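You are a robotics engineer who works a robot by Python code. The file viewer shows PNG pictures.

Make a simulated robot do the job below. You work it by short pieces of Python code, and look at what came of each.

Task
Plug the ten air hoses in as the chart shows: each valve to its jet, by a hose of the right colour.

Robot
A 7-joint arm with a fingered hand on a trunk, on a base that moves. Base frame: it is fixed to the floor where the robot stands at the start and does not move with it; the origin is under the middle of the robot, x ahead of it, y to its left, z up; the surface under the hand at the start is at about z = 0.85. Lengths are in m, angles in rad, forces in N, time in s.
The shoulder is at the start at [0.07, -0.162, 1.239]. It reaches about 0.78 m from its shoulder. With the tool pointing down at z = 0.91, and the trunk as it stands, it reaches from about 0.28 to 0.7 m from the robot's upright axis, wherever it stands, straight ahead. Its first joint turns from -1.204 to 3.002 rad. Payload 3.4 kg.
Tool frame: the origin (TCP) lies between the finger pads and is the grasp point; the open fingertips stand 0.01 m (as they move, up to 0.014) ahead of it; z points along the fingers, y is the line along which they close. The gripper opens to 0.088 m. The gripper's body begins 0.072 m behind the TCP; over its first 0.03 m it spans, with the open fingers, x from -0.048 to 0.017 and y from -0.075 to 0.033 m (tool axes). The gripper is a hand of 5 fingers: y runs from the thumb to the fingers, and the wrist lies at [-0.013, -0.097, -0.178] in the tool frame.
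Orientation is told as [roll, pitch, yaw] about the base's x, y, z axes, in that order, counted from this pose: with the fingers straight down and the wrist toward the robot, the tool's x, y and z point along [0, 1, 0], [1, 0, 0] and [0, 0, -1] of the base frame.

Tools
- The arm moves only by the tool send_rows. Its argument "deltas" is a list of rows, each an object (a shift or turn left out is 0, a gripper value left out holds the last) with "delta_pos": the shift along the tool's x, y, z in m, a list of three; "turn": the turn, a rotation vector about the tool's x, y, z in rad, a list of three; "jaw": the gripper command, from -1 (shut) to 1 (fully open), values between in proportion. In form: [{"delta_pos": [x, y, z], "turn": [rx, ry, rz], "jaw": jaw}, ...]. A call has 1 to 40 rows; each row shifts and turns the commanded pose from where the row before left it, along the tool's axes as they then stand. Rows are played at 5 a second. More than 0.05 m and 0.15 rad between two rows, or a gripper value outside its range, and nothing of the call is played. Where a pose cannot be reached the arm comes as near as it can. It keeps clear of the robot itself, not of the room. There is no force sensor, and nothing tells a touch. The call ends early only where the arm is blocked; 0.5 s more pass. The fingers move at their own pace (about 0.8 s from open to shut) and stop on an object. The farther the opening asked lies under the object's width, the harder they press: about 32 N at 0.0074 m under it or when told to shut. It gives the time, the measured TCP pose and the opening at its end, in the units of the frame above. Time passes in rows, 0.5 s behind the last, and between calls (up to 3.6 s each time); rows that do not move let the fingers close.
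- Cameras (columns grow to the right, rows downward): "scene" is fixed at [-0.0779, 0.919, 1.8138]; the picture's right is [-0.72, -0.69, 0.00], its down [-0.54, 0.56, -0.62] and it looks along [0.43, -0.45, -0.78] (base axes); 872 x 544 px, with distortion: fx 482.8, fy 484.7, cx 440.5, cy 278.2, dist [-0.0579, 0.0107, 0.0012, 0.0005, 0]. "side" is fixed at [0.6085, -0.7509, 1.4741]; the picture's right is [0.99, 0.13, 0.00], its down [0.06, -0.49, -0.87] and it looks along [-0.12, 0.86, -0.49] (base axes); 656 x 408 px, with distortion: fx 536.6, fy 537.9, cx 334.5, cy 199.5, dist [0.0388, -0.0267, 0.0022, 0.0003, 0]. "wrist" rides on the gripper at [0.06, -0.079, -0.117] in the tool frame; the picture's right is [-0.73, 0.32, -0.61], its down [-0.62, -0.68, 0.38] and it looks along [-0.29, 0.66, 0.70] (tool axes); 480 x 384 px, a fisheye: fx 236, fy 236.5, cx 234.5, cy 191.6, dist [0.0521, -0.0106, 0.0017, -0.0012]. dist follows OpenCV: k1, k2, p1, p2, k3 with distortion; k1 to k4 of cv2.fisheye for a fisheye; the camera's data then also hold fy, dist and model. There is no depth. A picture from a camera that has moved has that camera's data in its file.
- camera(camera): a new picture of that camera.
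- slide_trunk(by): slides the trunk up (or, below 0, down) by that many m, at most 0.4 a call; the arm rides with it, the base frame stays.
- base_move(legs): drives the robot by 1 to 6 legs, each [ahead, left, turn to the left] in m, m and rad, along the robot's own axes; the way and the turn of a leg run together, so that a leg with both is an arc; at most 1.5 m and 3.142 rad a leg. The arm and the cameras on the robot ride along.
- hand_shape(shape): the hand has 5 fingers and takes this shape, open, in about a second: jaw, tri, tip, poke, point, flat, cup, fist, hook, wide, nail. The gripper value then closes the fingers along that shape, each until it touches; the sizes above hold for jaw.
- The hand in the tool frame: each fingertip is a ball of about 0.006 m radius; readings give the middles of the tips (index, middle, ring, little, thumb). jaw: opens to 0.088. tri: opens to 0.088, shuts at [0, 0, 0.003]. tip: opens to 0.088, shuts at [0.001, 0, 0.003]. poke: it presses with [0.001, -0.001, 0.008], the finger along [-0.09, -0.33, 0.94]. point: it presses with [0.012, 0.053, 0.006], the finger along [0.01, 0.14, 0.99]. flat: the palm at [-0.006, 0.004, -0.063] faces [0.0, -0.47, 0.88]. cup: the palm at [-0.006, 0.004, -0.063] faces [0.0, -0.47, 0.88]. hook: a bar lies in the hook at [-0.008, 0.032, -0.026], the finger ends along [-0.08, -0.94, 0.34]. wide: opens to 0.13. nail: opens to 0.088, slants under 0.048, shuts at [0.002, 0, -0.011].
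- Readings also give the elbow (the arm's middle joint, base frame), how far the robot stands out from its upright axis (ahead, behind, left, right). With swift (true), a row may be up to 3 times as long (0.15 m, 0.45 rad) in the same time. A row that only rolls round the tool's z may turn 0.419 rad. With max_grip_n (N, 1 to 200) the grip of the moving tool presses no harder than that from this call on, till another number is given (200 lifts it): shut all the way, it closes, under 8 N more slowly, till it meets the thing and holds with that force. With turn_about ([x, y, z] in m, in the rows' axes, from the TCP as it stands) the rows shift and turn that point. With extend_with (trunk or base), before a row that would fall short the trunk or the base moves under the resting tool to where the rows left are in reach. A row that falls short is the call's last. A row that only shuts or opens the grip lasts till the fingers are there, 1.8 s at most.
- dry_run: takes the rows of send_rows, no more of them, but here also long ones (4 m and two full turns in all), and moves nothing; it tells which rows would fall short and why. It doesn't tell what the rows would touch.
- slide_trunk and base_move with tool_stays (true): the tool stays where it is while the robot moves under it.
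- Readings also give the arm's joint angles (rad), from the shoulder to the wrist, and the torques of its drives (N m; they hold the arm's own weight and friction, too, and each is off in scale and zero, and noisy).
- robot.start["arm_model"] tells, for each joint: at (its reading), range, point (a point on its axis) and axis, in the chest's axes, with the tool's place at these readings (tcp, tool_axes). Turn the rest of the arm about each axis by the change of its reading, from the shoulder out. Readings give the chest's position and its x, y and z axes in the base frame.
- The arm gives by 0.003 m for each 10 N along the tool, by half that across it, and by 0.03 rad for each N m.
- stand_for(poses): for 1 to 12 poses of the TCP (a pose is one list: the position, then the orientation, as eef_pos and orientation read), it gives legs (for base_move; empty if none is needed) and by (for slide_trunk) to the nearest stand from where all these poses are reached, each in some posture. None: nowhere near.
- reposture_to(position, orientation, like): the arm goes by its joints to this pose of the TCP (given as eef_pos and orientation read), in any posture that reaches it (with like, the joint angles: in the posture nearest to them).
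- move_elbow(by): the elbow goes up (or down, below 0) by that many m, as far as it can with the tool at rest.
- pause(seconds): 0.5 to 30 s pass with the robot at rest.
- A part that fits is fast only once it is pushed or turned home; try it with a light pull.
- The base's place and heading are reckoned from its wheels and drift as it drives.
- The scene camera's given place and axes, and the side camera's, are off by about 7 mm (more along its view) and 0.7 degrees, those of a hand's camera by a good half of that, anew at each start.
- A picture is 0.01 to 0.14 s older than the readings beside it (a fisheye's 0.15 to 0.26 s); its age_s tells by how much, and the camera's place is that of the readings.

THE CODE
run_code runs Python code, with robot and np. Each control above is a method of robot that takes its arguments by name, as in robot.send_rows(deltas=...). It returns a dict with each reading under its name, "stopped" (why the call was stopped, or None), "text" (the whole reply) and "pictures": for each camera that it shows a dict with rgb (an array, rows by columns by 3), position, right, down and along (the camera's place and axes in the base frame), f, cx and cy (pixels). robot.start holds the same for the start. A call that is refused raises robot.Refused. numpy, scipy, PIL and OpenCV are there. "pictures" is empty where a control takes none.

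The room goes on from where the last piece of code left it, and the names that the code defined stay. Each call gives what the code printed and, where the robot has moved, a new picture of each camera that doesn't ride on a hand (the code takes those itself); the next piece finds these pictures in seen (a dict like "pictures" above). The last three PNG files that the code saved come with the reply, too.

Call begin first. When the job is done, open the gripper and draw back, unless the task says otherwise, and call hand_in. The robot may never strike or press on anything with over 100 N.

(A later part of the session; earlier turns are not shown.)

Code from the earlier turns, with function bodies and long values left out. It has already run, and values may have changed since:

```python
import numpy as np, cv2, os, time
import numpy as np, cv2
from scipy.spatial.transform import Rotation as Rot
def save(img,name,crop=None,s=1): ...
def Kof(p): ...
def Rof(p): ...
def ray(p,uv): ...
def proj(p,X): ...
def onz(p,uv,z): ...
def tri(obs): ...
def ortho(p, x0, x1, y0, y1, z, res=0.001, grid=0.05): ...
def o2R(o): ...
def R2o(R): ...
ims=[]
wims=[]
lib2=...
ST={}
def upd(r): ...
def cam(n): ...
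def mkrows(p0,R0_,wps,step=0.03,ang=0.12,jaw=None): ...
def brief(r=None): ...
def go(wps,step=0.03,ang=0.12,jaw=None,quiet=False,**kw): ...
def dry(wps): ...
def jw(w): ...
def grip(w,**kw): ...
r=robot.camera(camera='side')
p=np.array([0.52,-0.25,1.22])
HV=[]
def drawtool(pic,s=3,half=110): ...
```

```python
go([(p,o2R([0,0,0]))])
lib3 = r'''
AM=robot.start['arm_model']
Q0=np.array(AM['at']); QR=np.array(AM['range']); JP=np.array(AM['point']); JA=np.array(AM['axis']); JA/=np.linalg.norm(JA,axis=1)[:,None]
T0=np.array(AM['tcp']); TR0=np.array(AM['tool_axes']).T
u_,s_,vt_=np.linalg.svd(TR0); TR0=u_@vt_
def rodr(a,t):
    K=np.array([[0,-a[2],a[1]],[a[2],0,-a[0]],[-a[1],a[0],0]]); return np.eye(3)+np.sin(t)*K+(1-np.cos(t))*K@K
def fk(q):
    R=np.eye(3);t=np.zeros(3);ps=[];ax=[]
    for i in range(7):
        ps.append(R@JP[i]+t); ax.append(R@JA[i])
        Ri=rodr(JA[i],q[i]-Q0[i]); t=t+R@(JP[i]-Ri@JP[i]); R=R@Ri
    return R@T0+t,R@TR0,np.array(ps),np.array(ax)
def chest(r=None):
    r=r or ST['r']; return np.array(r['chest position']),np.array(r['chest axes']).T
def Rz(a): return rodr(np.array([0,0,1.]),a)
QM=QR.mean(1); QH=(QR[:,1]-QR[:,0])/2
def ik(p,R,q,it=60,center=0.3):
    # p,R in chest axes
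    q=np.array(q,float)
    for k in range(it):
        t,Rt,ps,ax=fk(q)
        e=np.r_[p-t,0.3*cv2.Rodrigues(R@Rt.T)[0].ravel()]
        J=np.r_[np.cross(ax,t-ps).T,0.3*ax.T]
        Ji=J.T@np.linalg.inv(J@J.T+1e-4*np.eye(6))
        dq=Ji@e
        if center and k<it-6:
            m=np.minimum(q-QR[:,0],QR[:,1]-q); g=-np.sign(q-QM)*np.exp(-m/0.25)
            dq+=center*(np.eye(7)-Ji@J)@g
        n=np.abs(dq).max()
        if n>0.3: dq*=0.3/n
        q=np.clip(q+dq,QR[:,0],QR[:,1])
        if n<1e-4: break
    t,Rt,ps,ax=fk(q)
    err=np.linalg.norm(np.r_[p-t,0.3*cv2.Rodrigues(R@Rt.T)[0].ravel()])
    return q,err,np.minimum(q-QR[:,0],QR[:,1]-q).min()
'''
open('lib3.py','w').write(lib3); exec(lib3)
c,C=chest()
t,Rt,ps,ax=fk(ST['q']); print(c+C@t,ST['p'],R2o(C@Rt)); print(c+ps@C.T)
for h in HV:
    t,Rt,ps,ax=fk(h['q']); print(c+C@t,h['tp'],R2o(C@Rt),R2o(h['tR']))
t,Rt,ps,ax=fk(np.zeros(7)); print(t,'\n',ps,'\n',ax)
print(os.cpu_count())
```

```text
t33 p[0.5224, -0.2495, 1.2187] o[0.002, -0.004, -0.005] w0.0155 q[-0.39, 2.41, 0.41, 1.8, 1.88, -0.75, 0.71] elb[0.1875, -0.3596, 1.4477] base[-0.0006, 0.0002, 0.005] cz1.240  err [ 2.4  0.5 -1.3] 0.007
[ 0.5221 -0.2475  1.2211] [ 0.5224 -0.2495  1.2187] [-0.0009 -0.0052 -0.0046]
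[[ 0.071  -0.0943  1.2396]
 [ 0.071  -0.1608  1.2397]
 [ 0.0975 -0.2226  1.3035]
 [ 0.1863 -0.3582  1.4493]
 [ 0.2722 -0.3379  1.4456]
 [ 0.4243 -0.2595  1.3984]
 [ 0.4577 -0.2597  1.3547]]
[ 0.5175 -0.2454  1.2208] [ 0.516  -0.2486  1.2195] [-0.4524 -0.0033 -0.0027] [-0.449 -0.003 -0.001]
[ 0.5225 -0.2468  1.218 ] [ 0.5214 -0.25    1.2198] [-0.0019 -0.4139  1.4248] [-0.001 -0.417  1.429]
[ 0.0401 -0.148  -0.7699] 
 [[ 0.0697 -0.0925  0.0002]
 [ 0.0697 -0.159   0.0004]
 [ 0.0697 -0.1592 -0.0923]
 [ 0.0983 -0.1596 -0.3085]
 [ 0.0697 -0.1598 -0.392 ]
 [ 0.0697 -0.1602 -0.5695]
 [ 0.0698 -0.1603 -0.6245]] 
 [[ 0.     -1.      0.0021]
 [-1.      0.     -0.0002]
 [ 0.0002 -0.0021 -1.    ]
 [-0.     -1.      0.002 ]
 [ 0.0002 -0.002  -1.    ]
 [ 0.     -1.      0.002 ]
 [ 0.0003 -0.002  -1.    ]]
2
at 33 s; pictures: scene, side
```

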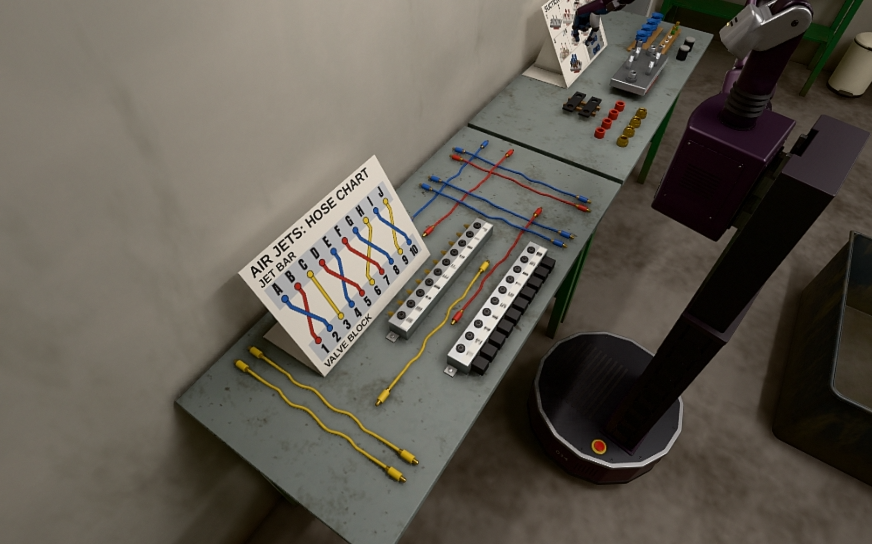

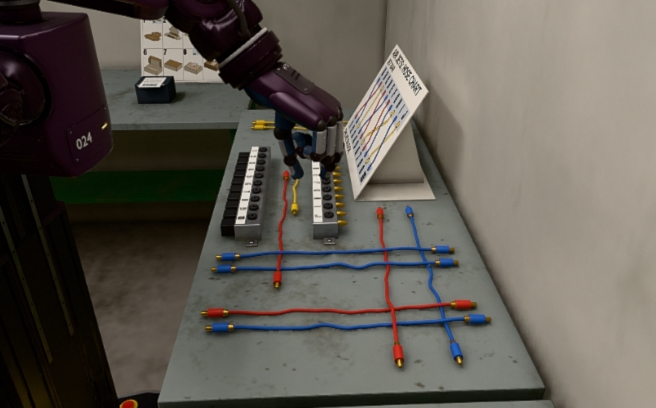

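```python
save(ortho(seen['scene'],-1.0,0.8,-0.8,1.2,0.0,res=0.002,grid=0.2),'a.png')
for uv in [(775,435),(851,232),(872,470),(552,337),(580,250)]:
    print(uv,onz(seen['scene'],uv,0),onz(seen['scene'],uv,0.5))
save(seen['scene']['rgb'],'b.png',(500,150,872,544),3)
```

```text
(775, 435) [-0.5621 -0.4689  0.    ] [-0.4286 -0.0863  0.5   ]
(851, 232) [-0.4629 -1.903   0.    ] [-0.3568 -1.1251  0.5   ]
(872, 470) [-0.8962 -0.5908  0.    ] [-0.6706 -0.1746  0.5   ]
(552, 337) [ 0.3421 -0.2283 -0.    ] [0.2264 0.0879 0.5   ]
(580, 250) [ 0.5397 -0.7479  0.    ] [ 0.3694 -0.2884  0.5   ]
at 33 s; pictures: a.png, b.png
```

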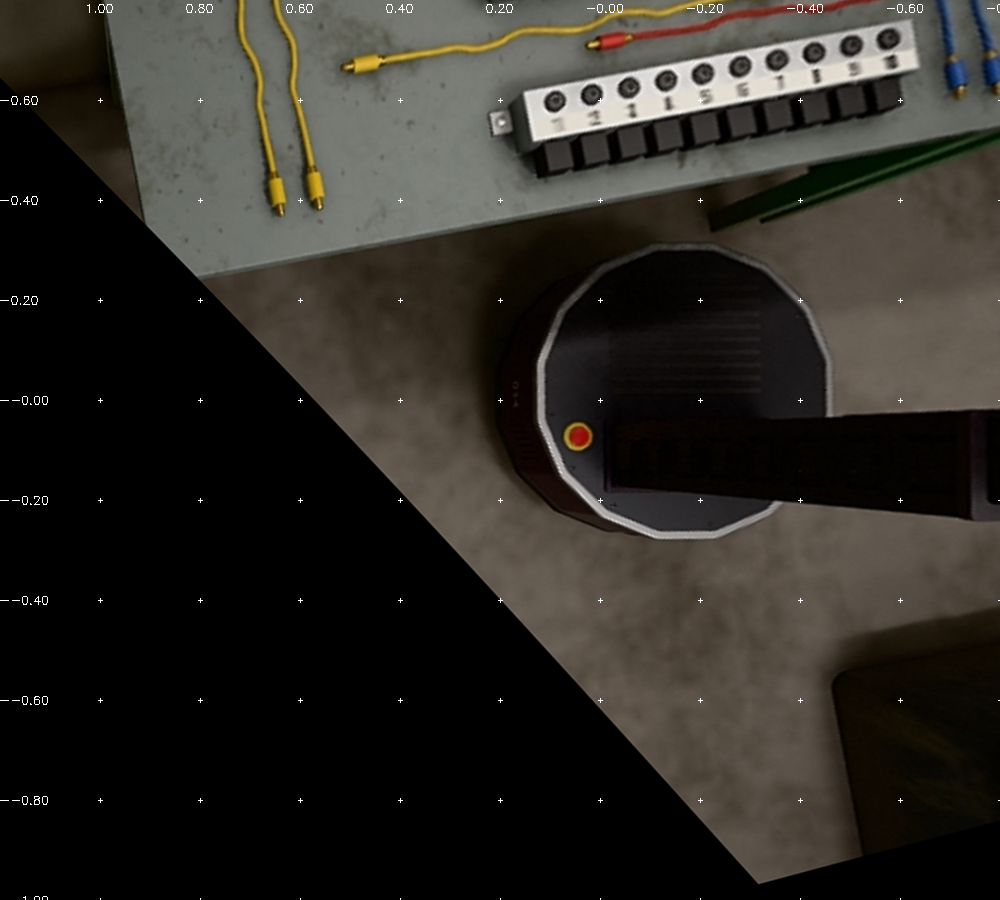

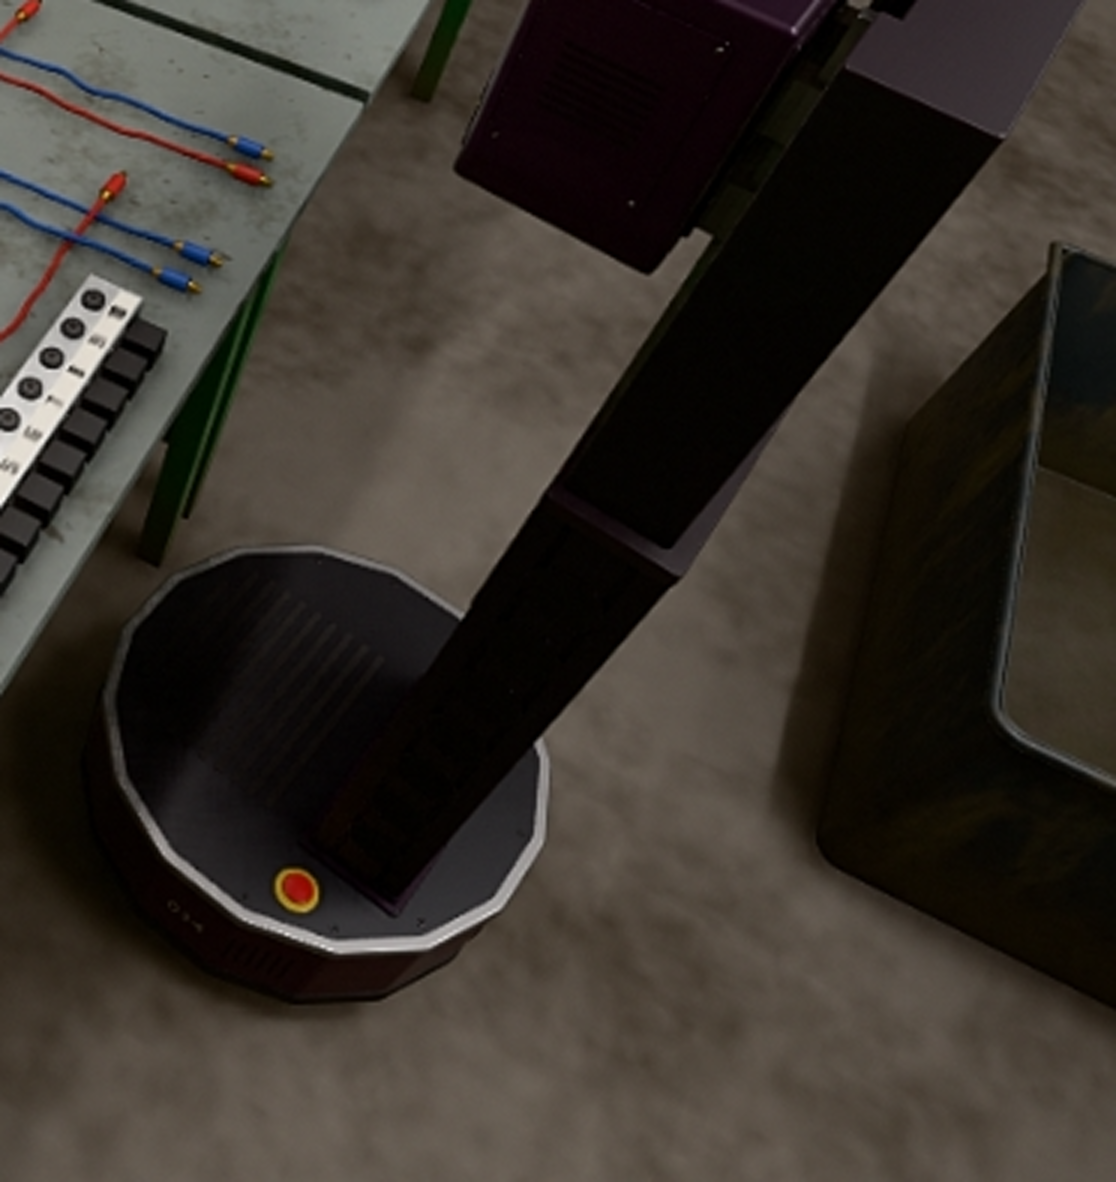

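```python
lib4 = r'''
TH=0.181
V=np.array([np.cos(TH),np.sin(TH),0]); U=np.array([-np.sin(TH),np.cos(TH),0]); Z=np.array([0,0,1.])
def W(v,u,z): return v*V+u*U+z*Z
def vu(p): p=np.array(p); return np.stack([p@V,p@U,p@Z],-1)
def drive(v,u,h=0.0,**kw):
    x,y,th=ST['r']['robot x, y, heading']; tgt=W(v,u,0); dth=(TH+h)-th
    d=Rz(-th)@(tgt-np.array([x,y,0]))
    # arc leg: body velocity constant
    if abs(dth)>1e-3:
        M=np.array([[np.sin(dth),-(1-np.cos(dth))],[1-np.cos(dth),np.sin(dth)]])/dth; l=np.linalg.solve(M,d[:2])
    else: l=d[:2]
    r=upd(robot.base_move(legs=[[float(l[0]),float(l[1]),float(dth)]],**kw)); print(brief(),'vu',vu([*r['robot x, y, heading'][:2],0])[:2]); 
    if r['stopped']: print(r['text'])
    return r
def Rt_(roll,pitch,yaw): return Rz(TH)@o2R([roll,pitch,yaw])
'''
open('lib4.py','w').write(lib4); exec(lib4)
drive(-0.08,0.40)
go([(W(0.42,0.22,1.10),Rt_(0,0,0))])
w=cam('wrist'); save(w['rgb'],'a.png',None,2.5)
```

```text
t36 p[0.4096, 0.2197, 1.2195] o[0.002, -0.002, 0.167] w0.0155 q[-0.39, 2.41, 0.41, 1.81, 1.88, -0.75, 0.71] elb[0.0975, 0.0567, 1.448] base[-0.1454, 0.3757, 0.165] cz1.239  vu [-0.0754  0.3957]
t37 p[0.3753, 0.2932, 1.1017] o[0.0, 0.0, 0.18] w0.0155 q[-0.76, 2.38, 0.66, 2.1, 1.21, -0.83, 1.41] elb[0.1626, 0.0593, 1.3935] base[-0.1455, 0.3758, 0.165] cz1.239  err [1.8 1.2 1.7] 0.001
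at 37 s; pictures: scene, side, a.png
```

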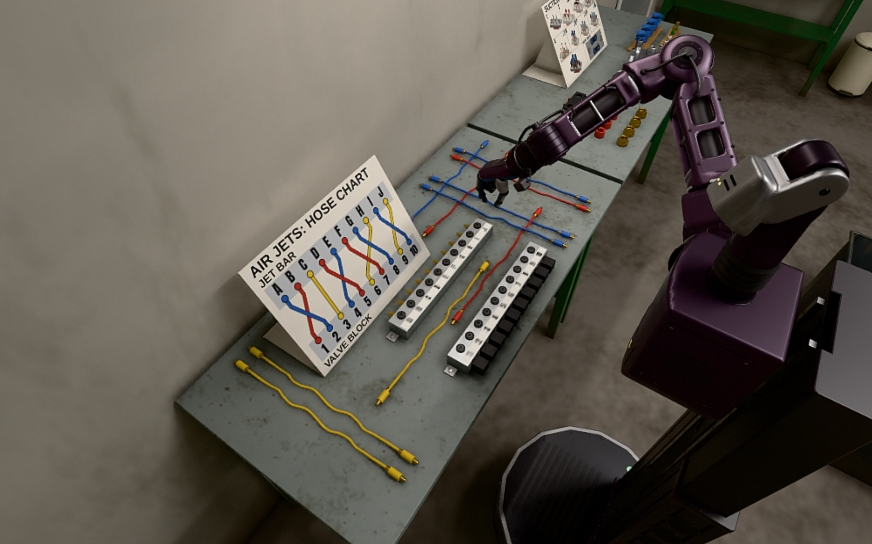

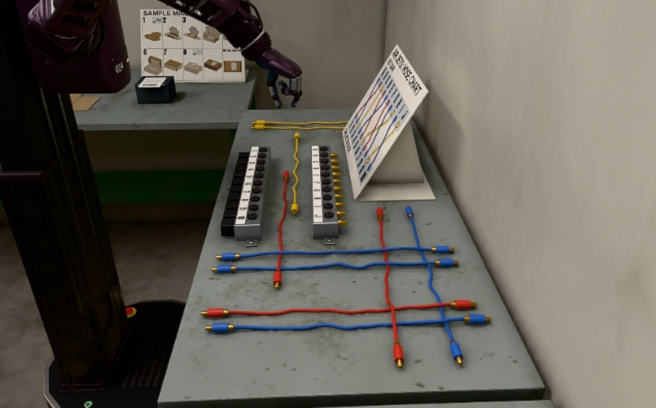

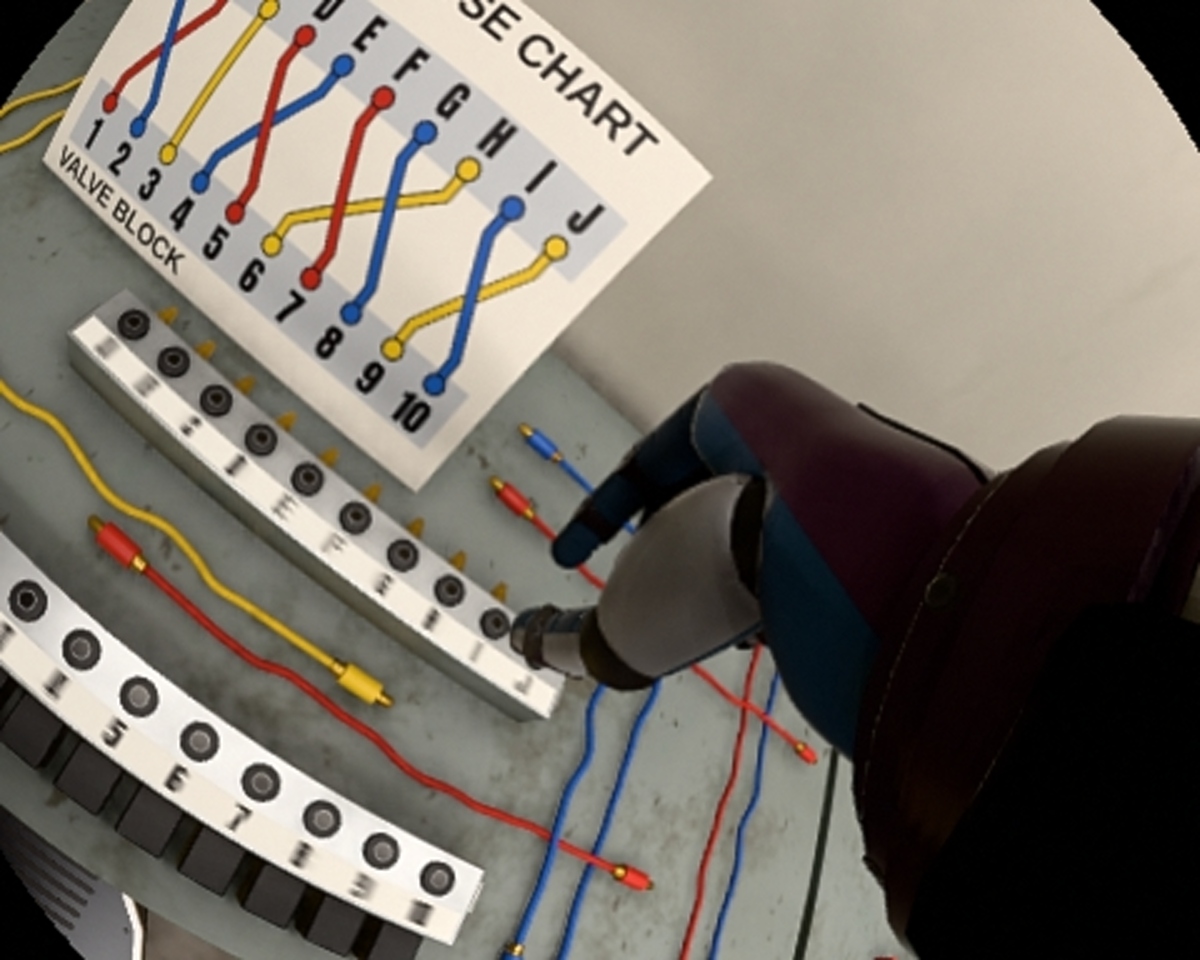

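```python
CV=[w]; SV=[(cam('scene'),cam('side'))]
views=[((0.42,0.15,1.0),(0,0,0)),((0.44,0.30,0.99),(-0.6,0,0)),((0.45,0.15,0.98),(-0.7,0,-0.5)),((0.46,0.1,0.98),(0,0,0.6)),((0.44,0.2,1.0),(0.5,0,0.3)),((0.42,0.28,1.02),(0,0.4,0))]
c,C=chest(); q=ST['q']
for pv,o in views:
    q,e,m=ik(C.T@(W(*pv)-c),C.T@Rt_(*o),q); ps=fk(q)[2]
    print(pv,o,np.round(q,2),round(e,4),round(m,2),vu(c+ps[[3,5]]@C.T).round(2).tolist())
save(drawtool(SV[0][0],6,60),'a.png')
```

```text
(0.42, 0.15, 1.0) (0, 0, 0) [-0.92  2.27  0.42  2.04  0.79 -0.61  1.57] 0.0001 0.24 [[0.17, 0.0, 1.35], [0.32, 0.14, 1.18]]
(0.44, 0.3, 0.99) (-0.6, 0, 0) [-1.15  2.57  0.88  1.93  0.96 -1.41  1.63] 0.1624 0.0 [[0.25, 0.08, 1.33], [0.36, 0.28, 1.21]]
(0.45, 0.15, 0.98) (-0.7, 0, -0.5) [-1.15  2.57  0.68  1.65  1.19 -1.41  1.6 ] 0.1108 0.0 [[0.25, 0.08, 1.33], [0.42, 0.21, 1.18]]
(0.46, 0.1, 0.98) (0, 0, 0.6) [-1.1   2.19  0.52  1.55  2.4  -0.35 -0.67] 0.0002 0.05 [[0.17, -0.01, 1.3], [0.39, 0.03, 1.16]]
(0.44, 0.2, 1.0) (0.5, 0, 0.3) [-1.15  2.17  0.66  1.7   2.57 -0.3  -0.28] 0.0152 0.0 [[0.17, -0.01, 1.3], [0.38, 0.08, 1.16]]
(0.42, 0.28, 1.02) (0, 0.4, 0) [-1.12  2.57  0.85  1.77  1.64 -0.93  1.12] 0.0129 0.0 [[0.24, 0.08, 1.34], [0.4, 0.26, 1.22]]
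at 37 s; pictures: a.png
```

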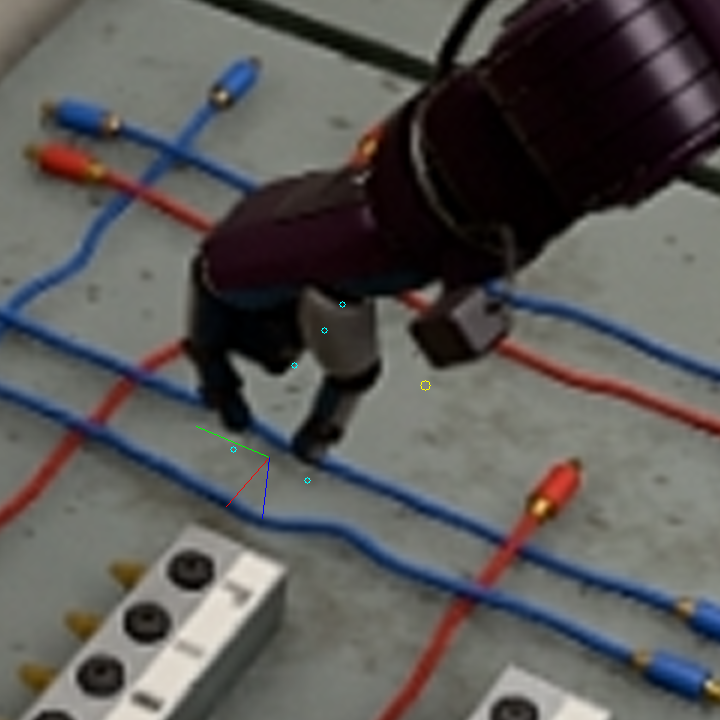

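```python
views=[((0.42,0.15,1.0),(0,0,0)),((0.44,0.08,0.99),(-0.35,0,-0.2)),((0.44,0.20,1.0),(0,-0.3,-0.4)),((0.43,0.30,1.0),(0.3,-0.2,0)),((0.44,0.2,1.0),(0.6,0,0.2)),((0.46,0.1,0.99),(0,0,0.6)),((0.42,0.25,1.0),(0,-0.2,0.7))]
for pv,o in views:
    t=dry([(W(*pv),Rt_(*o))])
    if not t.startswith('every'): print(pv,o,t); continue
    go([(W(*pv),Rt_(*o))]); upd(robot.pause(seconds=0.5)); CV.append(cam('wrist')); SV.append((cam('scene'),cam('side')))
ims=[c['rgb'] for c in CV[1:]]
while len(ims)<8: ims.append(ims[0]*0)
save(np.vstack([np.hstack(ims[:4]),np.hstack(ims[4:8])]),'a.png')
```

```text
t39 p[0.3854, 0.2211, 0.9996] o[0.0, 0.0, 0.18] w0.0155 q[-0.98, 2.19, 0.54, 2.05, 0.84, -0.69, 1.45] elb[0.1603, 0.0183, 1.3257] base[-0.1455, 0.3758, 0.165] cz1.239  err [-0.7 -2.1 -0.4] 0.001
t41 p[0.4193, 0.1579, 0.9881] o[-0.349, -0.002, -0.024] w0.0155 q[-1.04, 2.37, 0.49, 1.9, 0.85, -0.97, 1.51] elb[0.1925, 0.0615, 1.3352] base[-0.1455, 0.3758, 0.165] cz1.239  err [ 0.9  0.  -1.9] 0.005
t43 p[0.3967, 0.2757, 0.9997] o[0.003, -0.296, -0.215] w0.0155 q[-1.17, 2.5, 0.64, 2.16, 0.51, -1.3, 2.3] elb[0.2231, 0.1001, 1.3195] base[-0.1455, 0.3757, 0.165] cz1.239  err [-0.1 -0.2 -0.3] 0.007
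t45 p[0.3692, 0.3743, 0.9992] o[0.301, -0.198, 0.176] w0.0155 q[-1.18, 2.48, 0.65, 2.15, 0.22, -0.79, 2.36] elb[0.2178, 0.093, 1.3184] base[-0.1455, 0.3758, 0.165] cz1.242  err [ 0.2  1.8 -0.8] 0.005
t47 p[0.3949, 0.2746, 1.0009] o[0.595, 0.002, 0.379] w0.0155 q[-1.09, 2.24, 0.44, 1.72, 0.24, 0.23, 2.23] elb[0.1787, 0.0305, 1.311] base[-0.1455, 0.3758, 0.165] cz1.242  err [-1.9 -1.3  0.9] 0.006
t49 p[0.4368, 0.1818, 0.989] o[0.004, -0.003, 0.787] w0.0155 q[-0.98, 2.34, 0.26, 1.55, -0.1, 0.3, 1.96] elb[0.183, 0.0511, 1.3352] base[-0.1455, 0.3758, 0.165] cz1.238  err [ 2.3  0.6 -1. ] 0.008
t51 p[0.3668, 0.3218, 1.0002] o[-0.001, -0.197, 0.875] w0.0155 q[-1.0, 2.35, 0.45, 2.03, -0.06, -0.2, 1.91] elb[0.1875, 0.0568, 1.3354] base[-0.1455, 0.3758, 0.165] cz1.238  err [-1.3  0.3  0.2] 0.007
at 52 s; pictures: scene, side, a.png
```

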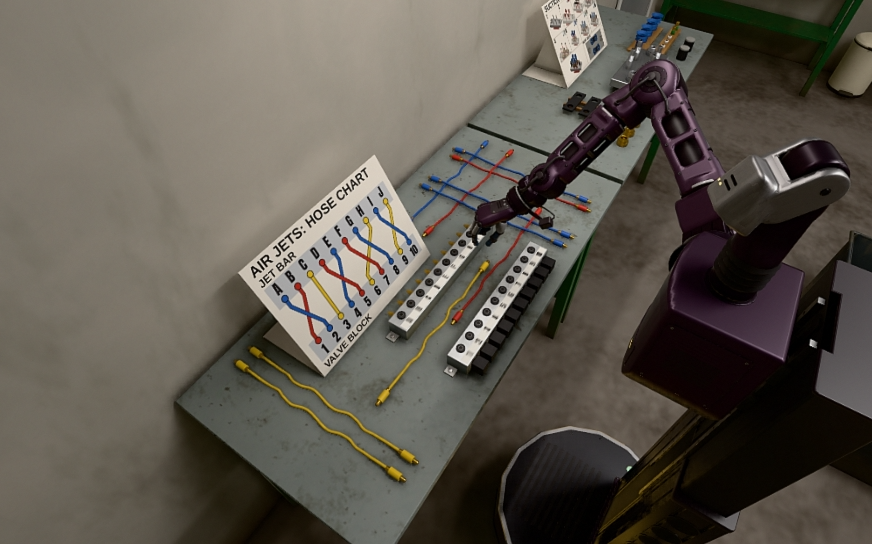

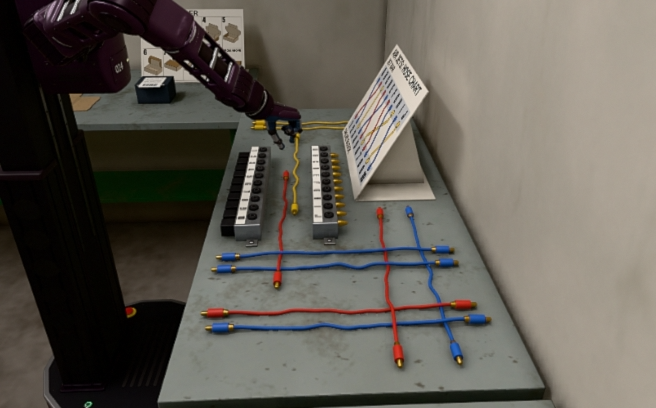

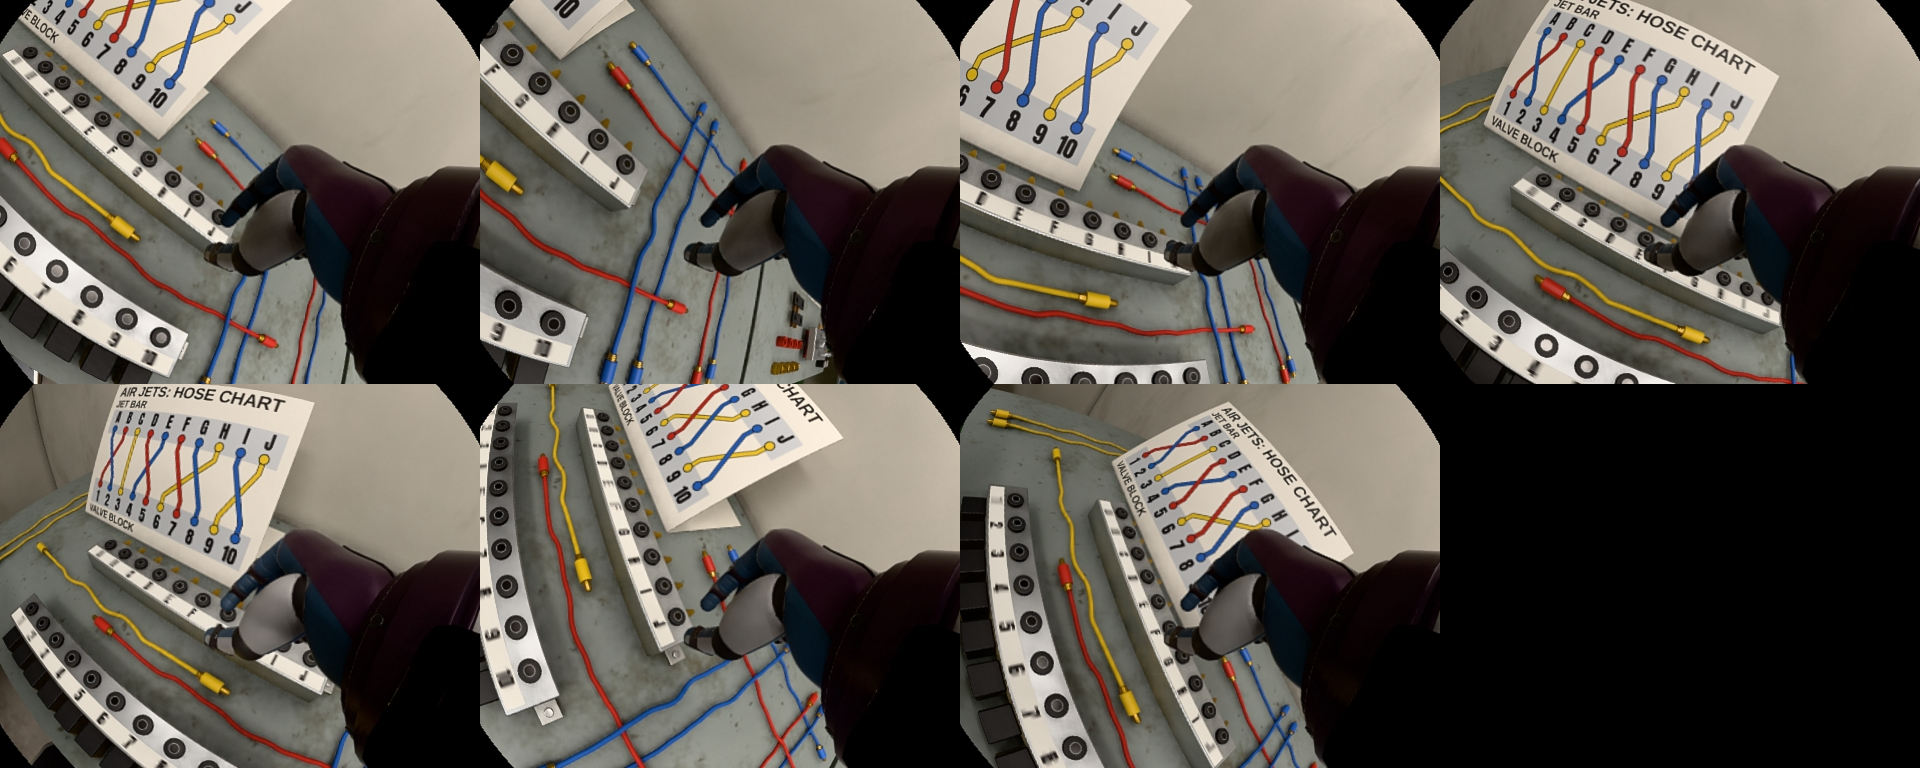

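```python
lib5 = r'''
def patch(p,c,half=0.018,res=0.0003,hu=None,ax=None):
    # top view around c: up=+v, left=+u
    a,b=ax if ax is not None else (V,U)
    n=int(round(half/res)); m=n if hu is None else int(round(hu/res))
    g=np.arange(n,-n-1,-1)*res; gu=np.arange(m,-m-1,-1)*res
    B,A=np.meshgrid(gu,g)
    X=np.array(c)+A[...,None]*a+B[...,None]*b
    uv=proj(p,X.reshape(-1,3)).astype(np.float32)
    return cv2.remap(p['rgb'],uv[:,0].reshape(A.shape),uv[:,1].reshape(A.shape),cv2.INTER_CUBIC)
def top(p,v0,v1,u0,u1,z,res=0.001,grid=0.05):
    c=W((v0+v1)/2,(u0+u1)/2,z); im=patch(p,c,(v1-v0)/2,res,(u1-u0)/2).copy()
    if grid:
        for x in np.arange(np.ceil(v0/grid)*grid,v1,grid):
            r=int(round((v1-x)/res)); cv2.putText(im,'%.2f'%x,(2,r+4),0,0.4,(255,255,255),1)
            for y in np.arange(np.ceil(u0/grid)*grid,u1,grid):
                cv2.drawMarker(im,(int(round((u1-y)/res)),r),(255,255,255),0,5,1)
        for y in np.arange(np.ceil(u0/grid)*grid,u1,grid):
            cv2.putText(im,'%.2f'%y,(int(round((u1-y)/res))-15,12),0,0.4,(255,255,255),1)
    return im
'''
open('lib5.py','w').write(lib5); exec(lib5)
print(vu(tri([(CV[1],(220,217)),(CV[2],(626-480,163)),(CV[6],(676-480,616-384)),(CV[7],(1221-960,737-384))])[0]))
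print(vu(tri([(CV[1],(161,337)),(CV[2],(552-480,323)),(CV[6],(529-480,671-384))])[0]))
save(np.vstack([top(CV[i],0.28,0.58,0.0,0.48,0.905,0.0006) for i in (0,1)]),'a.png')
save(np.vstack([top(CV[i],0.28,0.58,0.0,0.48,0.905,0.0006) for i in (6,7)]),'b.png')
save(CV[2]['rgb'],'c.png',(0,270,120,370),8)
```

```text
[0.5041 0.1163 0.8893]
[0.351  0.117  0.8941]
at 52 s; pictures: a.png, b.png, c.png
```

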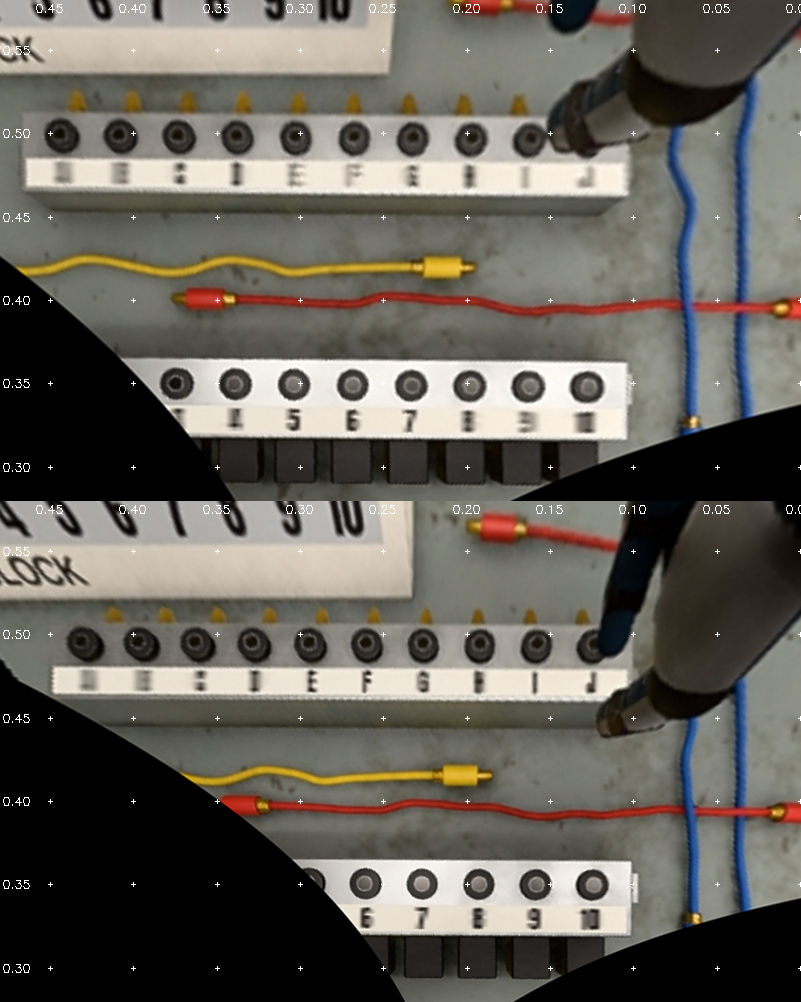

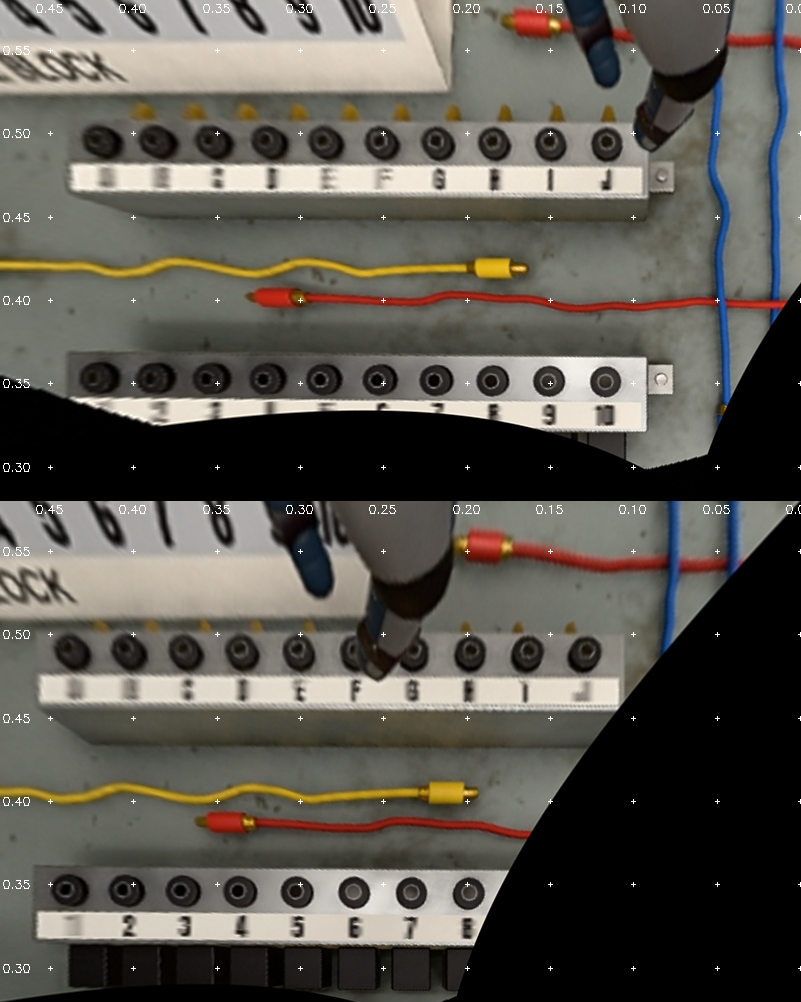

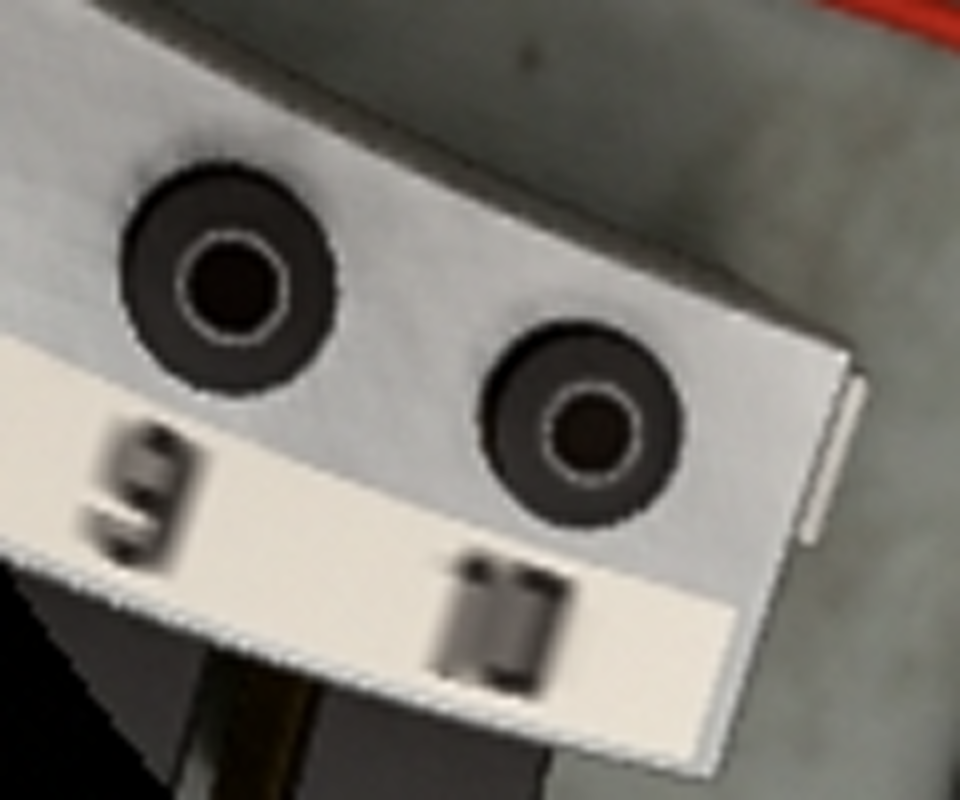

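```python
lib6 = r'''
from scipy.optimize import least_squares
from scipy import ndimage as ndi
RES=0.0003
def _tm(res=RES):
    n=int(0.0125/res); g=np.arange(-n,n+1)*res; r=np.hypot(*np.meshgrid(g,g)); return r
def find_socket(p,c,search=0.008,dbg=False):
    half=0.0125+search+0.001
    im=patch(p,c,half,RES).astype(np.float32); g=np.log(im.mean(2)+15)
    sat=(im.max(2)-im.min(2))
    r=_tm()
    t=np.where(r<0.0098,-1.0,1.0)*((r>0.0062)&(r<0.0123)); m=(r>0.0062)&(r<0.0123); t[m]-=t[m].mean(); t/=np.abs(t).sum()/2
    s1=cv2.filter2D(g,-1,t.astype(np.float32))
    n=g.shape[0]//2; yy,xx=np.mgrid[-n:n+1,-n:n+1]*RES
    s1[np.hypot(xx,yy)>search]=-9
    i=np.unravel_index(s1.argmax(),s1.shape)
    ring=np.exp(-((r-0.0046)/0.0006)**2); out=np.exp(-((r-0.0064)/0.0006)**2); inn=np.exp(-((r-0.0029)/0.0006)**2)
    t2=ring/ring.sum()-0.6*out/out.sum()-0.4*inn/inn.sum()
    s2=cv2.filter2D(g,-1,t2.astype(np.float32))
    s2m=s2.copy(); s2m[np.hypot(xx-xx[i],yy-yy[i])>0.003]=-9
    j=np.unravel_index(s2m.argmax(),s2.shape)
    def sub(a,b,c_): 
        d=a-2*b+c_; return 0 if d>=0 else float(np.clip(0.5*(a-c_)/d,-1,1))
    dy=sub(s2[j[0]-1,j[1]],s2[j],s2[j[0]+1,j[1]]); dx=sub(s2[j[0],j[1]-1],s2[j],s2[j[0],j[1]+1])
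    X=np.array(c)-(yy[j]+dy*RES)*V-(xx[j]+dx*RES)*U
    col=sat[np.hypot(xx-xx[j],yy-yy[j])<0.010].mean()
    if dbg:
        im=im.astype(np.uint8).copy(); cv2.drawMarker(im,(int(j[1]),int(j[0])),(255,0,0),0,7,1); return X,s1[i],s2[j],col,im
    return X,s1[i],s2[j],col
def inview(p,X,mg=12):
    uv=proj(p,X); return mg<uv[0]<p['rgb'].shape[1]-mg and mg<uv[1]<p['rgb'].shape[0]-mg and (np.array(X)-p['position'])@p['along']>0.02
'''
open('lib6.py','w').write(lib6); exec(lib6)
def sock0(b,i): return W([0.351,0.503][b]+0.0001*(9-i),0.117+0.037*(9-i),0.892)
OBS=[];rows=[]
for k,p in enumerate(CV):
    row=[]
    for b in (0,1):
        for i in range(10):
            c=sock0(b,i)
            if not inview(p,c): row.append(np.zeros((90,90,3),np.uint8)); continue
            X,a,b2,col,im=find_socket(p,c,0.010,True)
            im=cv2.resize(im,(90,90)); ok=a>0.4 and b2>0.07 and col<20
            cv2.putText(im,'%.1f %.2f'%(a,b2),(0,10),0,0.35,(0,255,0) if ok else (255,0,0),1); row.append(im)
            if ok: OBS.append((k,b,i,proj(p,X)))
    rows.append(np.hstack(row))
save(np.vstack(rows),'a.png'); print(len(OBS))
```

```text
109
at 52 s; pictures: a.png
```

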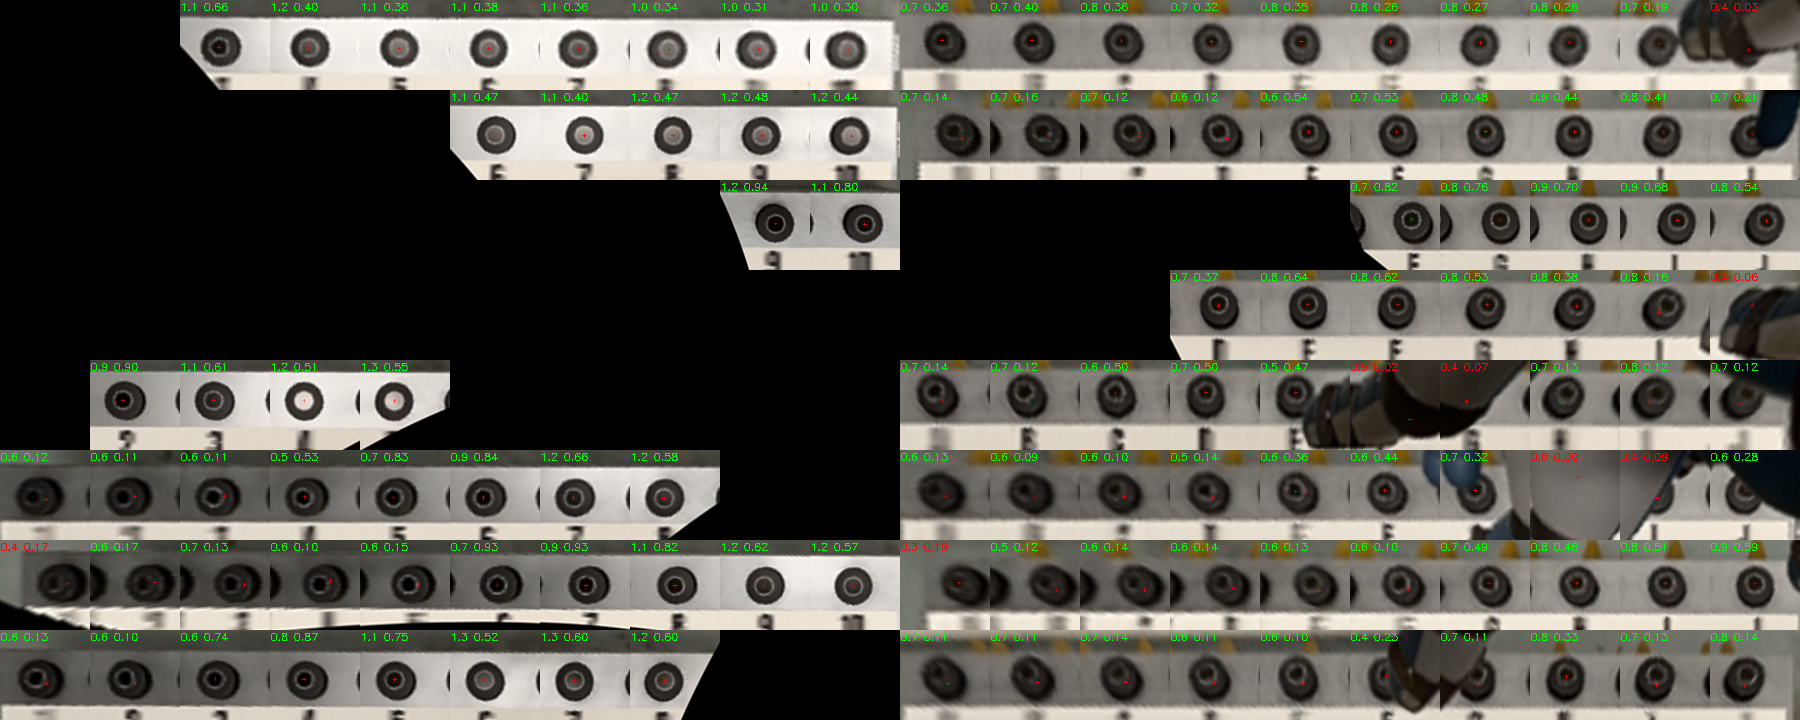

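```python
lib6=lib6.replace("s2m=s2.copy(); s2m[np.hypot(xx-xx[i],yy-yy[i])>0.003]=-9","dd=np.array(c)-p['position']; dd=dd/abs(dd[2])*0.0025; s2m=s2.copy(); s2m[np.hypot(xx-xx[i]+dd@U,yy-yy[i]+dd@V)>0.003]=-9")
open('lib6.py','w').write(lib6); exec(lib6)
def detect(pics,sockf,search=0.010,th=0.25):
    O=[]
    for k,p in enumerate(pics):
        for b in (0,1):
            for i in range(10):
                c=sockf(b,i)
                if not inview(p,c): continue
                X,a,b2,col=find_socket(p,c,search)
                if a>0.45 and b2>th and col<20: O.append((k,b,i,proj(p,X)))
    return O
OBS=detect(CV,sock0); print(len(OBS))
def adj(p,dc,dt=None):
    # dc: camera-frame shift(3)+rot(3); dt: tool pose error in the world (shift, rot about the TCP)
    q=dict(p); R=Rof(p); pos=p['position']+R@dc[:3]; R=R@cv2.Rodrigues(np.array(dc[3:6]))[0]
    if dt is not None:
        E=cv2.Rodrigues(np.array(dt[3:6]))[0]; pos=p['tp']+dt[:3]+E@(pos-p['tp']); R=E@R
    q['position']=pos; q['right'],q['down'],q['along']=R.T; return q
def gridpt(g,b,i):
    loc=np.array([b*g[5],(9-i)*g[4]+b*g[6],b*g[7]]); return W(g[0],g[1],g[2])+Rz(TH+g[3])@loc
def res(x,sp=0.0005,sr=0.002):
    dc=x[:6]; g=x[6:14]; D=x[14:].reshape(-1,6)
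    ps=[adj(p,dc,D[k]) for k,p in enumerate(CV)]
    r=[(proj(ps[k],gridpt(g,b,i))-uv)/0.2 for k,b,i,uv in OBS]
    return np.r_[np.concatenate(r),dc[:3]/0.004,dc[3:]/0.007,(D[:,:3]/sp).ravel(),(D[:,3:]/sr).ravel()]
x0=np.r_[np.zeros(6),0.351,0.117,0.892,0,0.036,0.152,0,0,np.zeros(6*len(CV))]
s=least_squares(res,x0,loss='soft_l1',x_scale=0.001)
print(s.x[:6],s.x[6:14]); print(s.x[14:].reshape(-1,6)*1000)
r=res(s.x)[:2*len(OBS)]*0.2; print(np.std(r),np.median(abs(r)),abs(r).max())
cov=np.linalg.inv(s.jac.T@s.jac); print(np.sqrt(np.diag(cov))[:14]*1000)
for p in CV: print(p['tR'].T@(p['position']-p['tp']), Rot.from_matrix(p['tR'].T@Rof(p)).as_rotvec())
```

```text
98
[ 0.005   0.0024 -0.0112  0.006   0.0003  0.0003] [ 0.3443  0.1139  0.895  -0.0047  0.0379  0.1595  0.0004 -0.0001]
[[ 1.1438 -0.8657  0.9195 -1.5753 -1.3867  0.6654]
 [-0.096  -0.6235  0.6175  1.1098  1.6025 -0.6634]
 [-0.2442  1.4797 -0.424   1.1879  0.3652  0.8375]
 [ 0.3469 -0.1485 -0.0236  0.7831 -0.2846 -0.9066]
 [-0.7911  0.1368 -1.1511 -1.0301  1.3116  0.3576]
 [ 0.0772  0.0107  0.0469  0.1079  0.1245  0.0782]
 [-0.9874  0.0853  0.5525  0.1433 -0.2903 -0.4883]
 [ 0.5278  0.3125 -0.923   0.8717 -2.1768  0.7813]]
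0.08283601928879812 0.05560859230340043 0.26744991638068427
[0.8438 0.8887 0.9823 2.2087 2.1977 2.0152 0.9523 0.7272 1.2275 2.7416 0.149  0.638  0.1004 0.3743]
[ 0.0572 -0.0787 -0.116 ] [-0.6862  0.7956  2.376 ]
[ 0.0592 -0.0788 -0.115 ] [-0.6856  0.7988  2.3743]
[ 0.0588 -0.0778 -0.1164] [-0.686   0.7951  2.3749]
[ 0.0586 -0.0797 -0.1174] [-0.6871  0.7944  2.3756]
[ 0.0586 -0.0781 -0.1181] [-0.6843  0.7985  2.3751]
[ 0.0589 -0.0785 -0.1167] [-0.6832  0.7947  2.3781]
[ 0.0594 -0.0784 -0.1166] [-0.6842  0.7948  2.3752]
[ 0.0607 -0.0798 -0.118 ] [-0.6871  0.7957  2.3754]
at 52 s; pictures: none, as the robot has not moved
```

```python
Tc=np.mean([p['tR'].T@(p['position']-p['tp']) for p in CV],0); Rc=Rot.from_matrix([p['tR'].T@Rof(p) for p in CV]).mean().as_matrix()
print(Tc)
def from_tool(p,tp,tR,Tc,Rc):
    q=dict(p); q['position']=tp+tR@Tc; q['right'],q['down'],q['along']=(tR@Rc).T; return q
CV0=list(CV)
for name in ('cam','tool'):
    CV=CV0 if name=='cam' else [from_tool(p,p['tp'],p['tR'],Tc,Rc) for p in CV0]
    s=least_squares(lambda x:res(x,0.001,0.002),x0,loss='soft_l1',x_scale=0.001)
    D=s.x[14:].reshape(-1,6)*1000
    print(name,s.cost,s.x[:6],s.x[6:14],D.std(0))
CV=CV0
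for k in range(3):
    r=upd(robot.send_rows(deltas=[{}])); p=cam('wrist'); print(brief(),p['position'], cv2.phaseCorrelate(CV[-1]['rgb'][:,:200].mean(2),p['rgb'][:,:200].mean(2))[0])
for d in (0.001,0.001,-0.001,-0.001):
    r=upd(robot.send_rows(deltas=[{'delta_pos':[d,0,0]}])); p=cam('wrist'); print(brief(),p['position'], cv2.phaseCorrelate(CV[-1]['rgb'][:,:200].mean(2),p['rgb'][:,:200].mean(2))[0])
```

```text
[ 0.0589 -0.0787 -0.1168]
cam 24.45258493768165 [ 0.0048  0.0022 -0.0111  0.0049  0.0002  0.0009] [ 0.3442  0.1141  0.8949 -0.0057  0.0379  0.1595  0.0004 -0.0002] [0.749  0.6925 0.7403 0.8378 0.9583 0.6526]
tool 23.631228210042103 [ 0.0051  0.0001 -0.0107  0.0044  0.0004  0.0019] [ 0.3458  0.115   0.8956 -0.007   0.0379  0.1597  0.0004 -0.0003] [0.733  1.0387 0.3796 0.89   1.2046 0.6171]
t52 p[0.367, 0.322, 1.0002] o[0.0, -0.198, 0.875] w0.0155 q[-1.0, 2.35, 0.45, 2.03, -0.06, -0.2, 1.91] elb[0.1875, 0.0568, 1.3354] base[-0.1455, 0.3758, 0.165] cz1.238  [0.2553 0.2832 1.1002] (-0.04060362022704567, -0.1838913589438107)
t52 p[0.367, 0.322, 1.0002] o[-0.003, -0.197, 0.876] w0.0155 q[-1.0, 2.35, 0.45, 2.03, -0.06, -0.2, 1.91] elb[0.1875, 0.0568, 1.3354] base[-0.1455, 0.3758, 0.165] cz1.238  [0.2553 0.2832 1.1002] (-0.0399531842184615, -0.1657091626638021)
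t53 p[0.367, 0.322, 1.0003] o[-0.003, -0.197, 0.876] w0.0155 q[-1.0, 2.35, 0.45, 2.03, -0.06, -0.2, 1.91] elb[0.1875, 0.0568, 1.3354] base[-0.1455, 0.3758, 0.165] cz1.238  [0.2553 0.2832 1.1002] (-0.04431062036944411, -0.14913357369357527)
t53 p[0.3677, 0.3219, 1.0009] o[-0.003, -0.197, 0.876] w0.0155 q[-1.0, 2.35, 0.45, 2.03, -0.06, -0.2, 1.91] elb[0.1888, 0.0561, 1.339] base[-0.1455, 0.3758, 0.165] cz1.238  [0.2563 0.2821 1.0984] (-0.05632305409713467, -0.14727044666943812)
t54 p[0.3661, 0.3236, 0.9998] o[-0.003, -0.199, 0.874] w0.0155 q[-1.0, 2.35, 0.45, 2.04, -0.06, -0.21, 1.91] elb[0.1878, 0.0559, 1.3372] base[-0.1455, 0.3758, 0.165] cz1.238  [0.2558 0.2826 1.0979] (0.25634522302785, 0.33994238799493814)
t54 p[0.3664, 0.3209, 1.0014] o[0.0, -0.198, 0.875] w0.0155 q[-1.0, 2.35, 0.45, 2.03, -0.06, -0.2, 1.91] elb[0.1884, 0.0594, 1.3387] base[-0.1455, 0.3758, 0.165] cz1.238  [0.2565 0.2819 1.0984] (0.9307370879633794, 0.6829491282229867)
t55 p[0.3667, 0.3207, 1.0019] o[0.0, -0.198, 0.875] w0.0155 q[-1.0, 2.35, 0.44, 2.03, -0.06, -0.2, 1.91] elb[0.1884, 0.0594, 1.3387] base[-0.1455, 0.3758, 0.165] cz1.238  [0.2568 0.2817 1.0989] (-0.0664417847628016, 0.1459670878677457)
at 55 s; pictures: scene, side
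```

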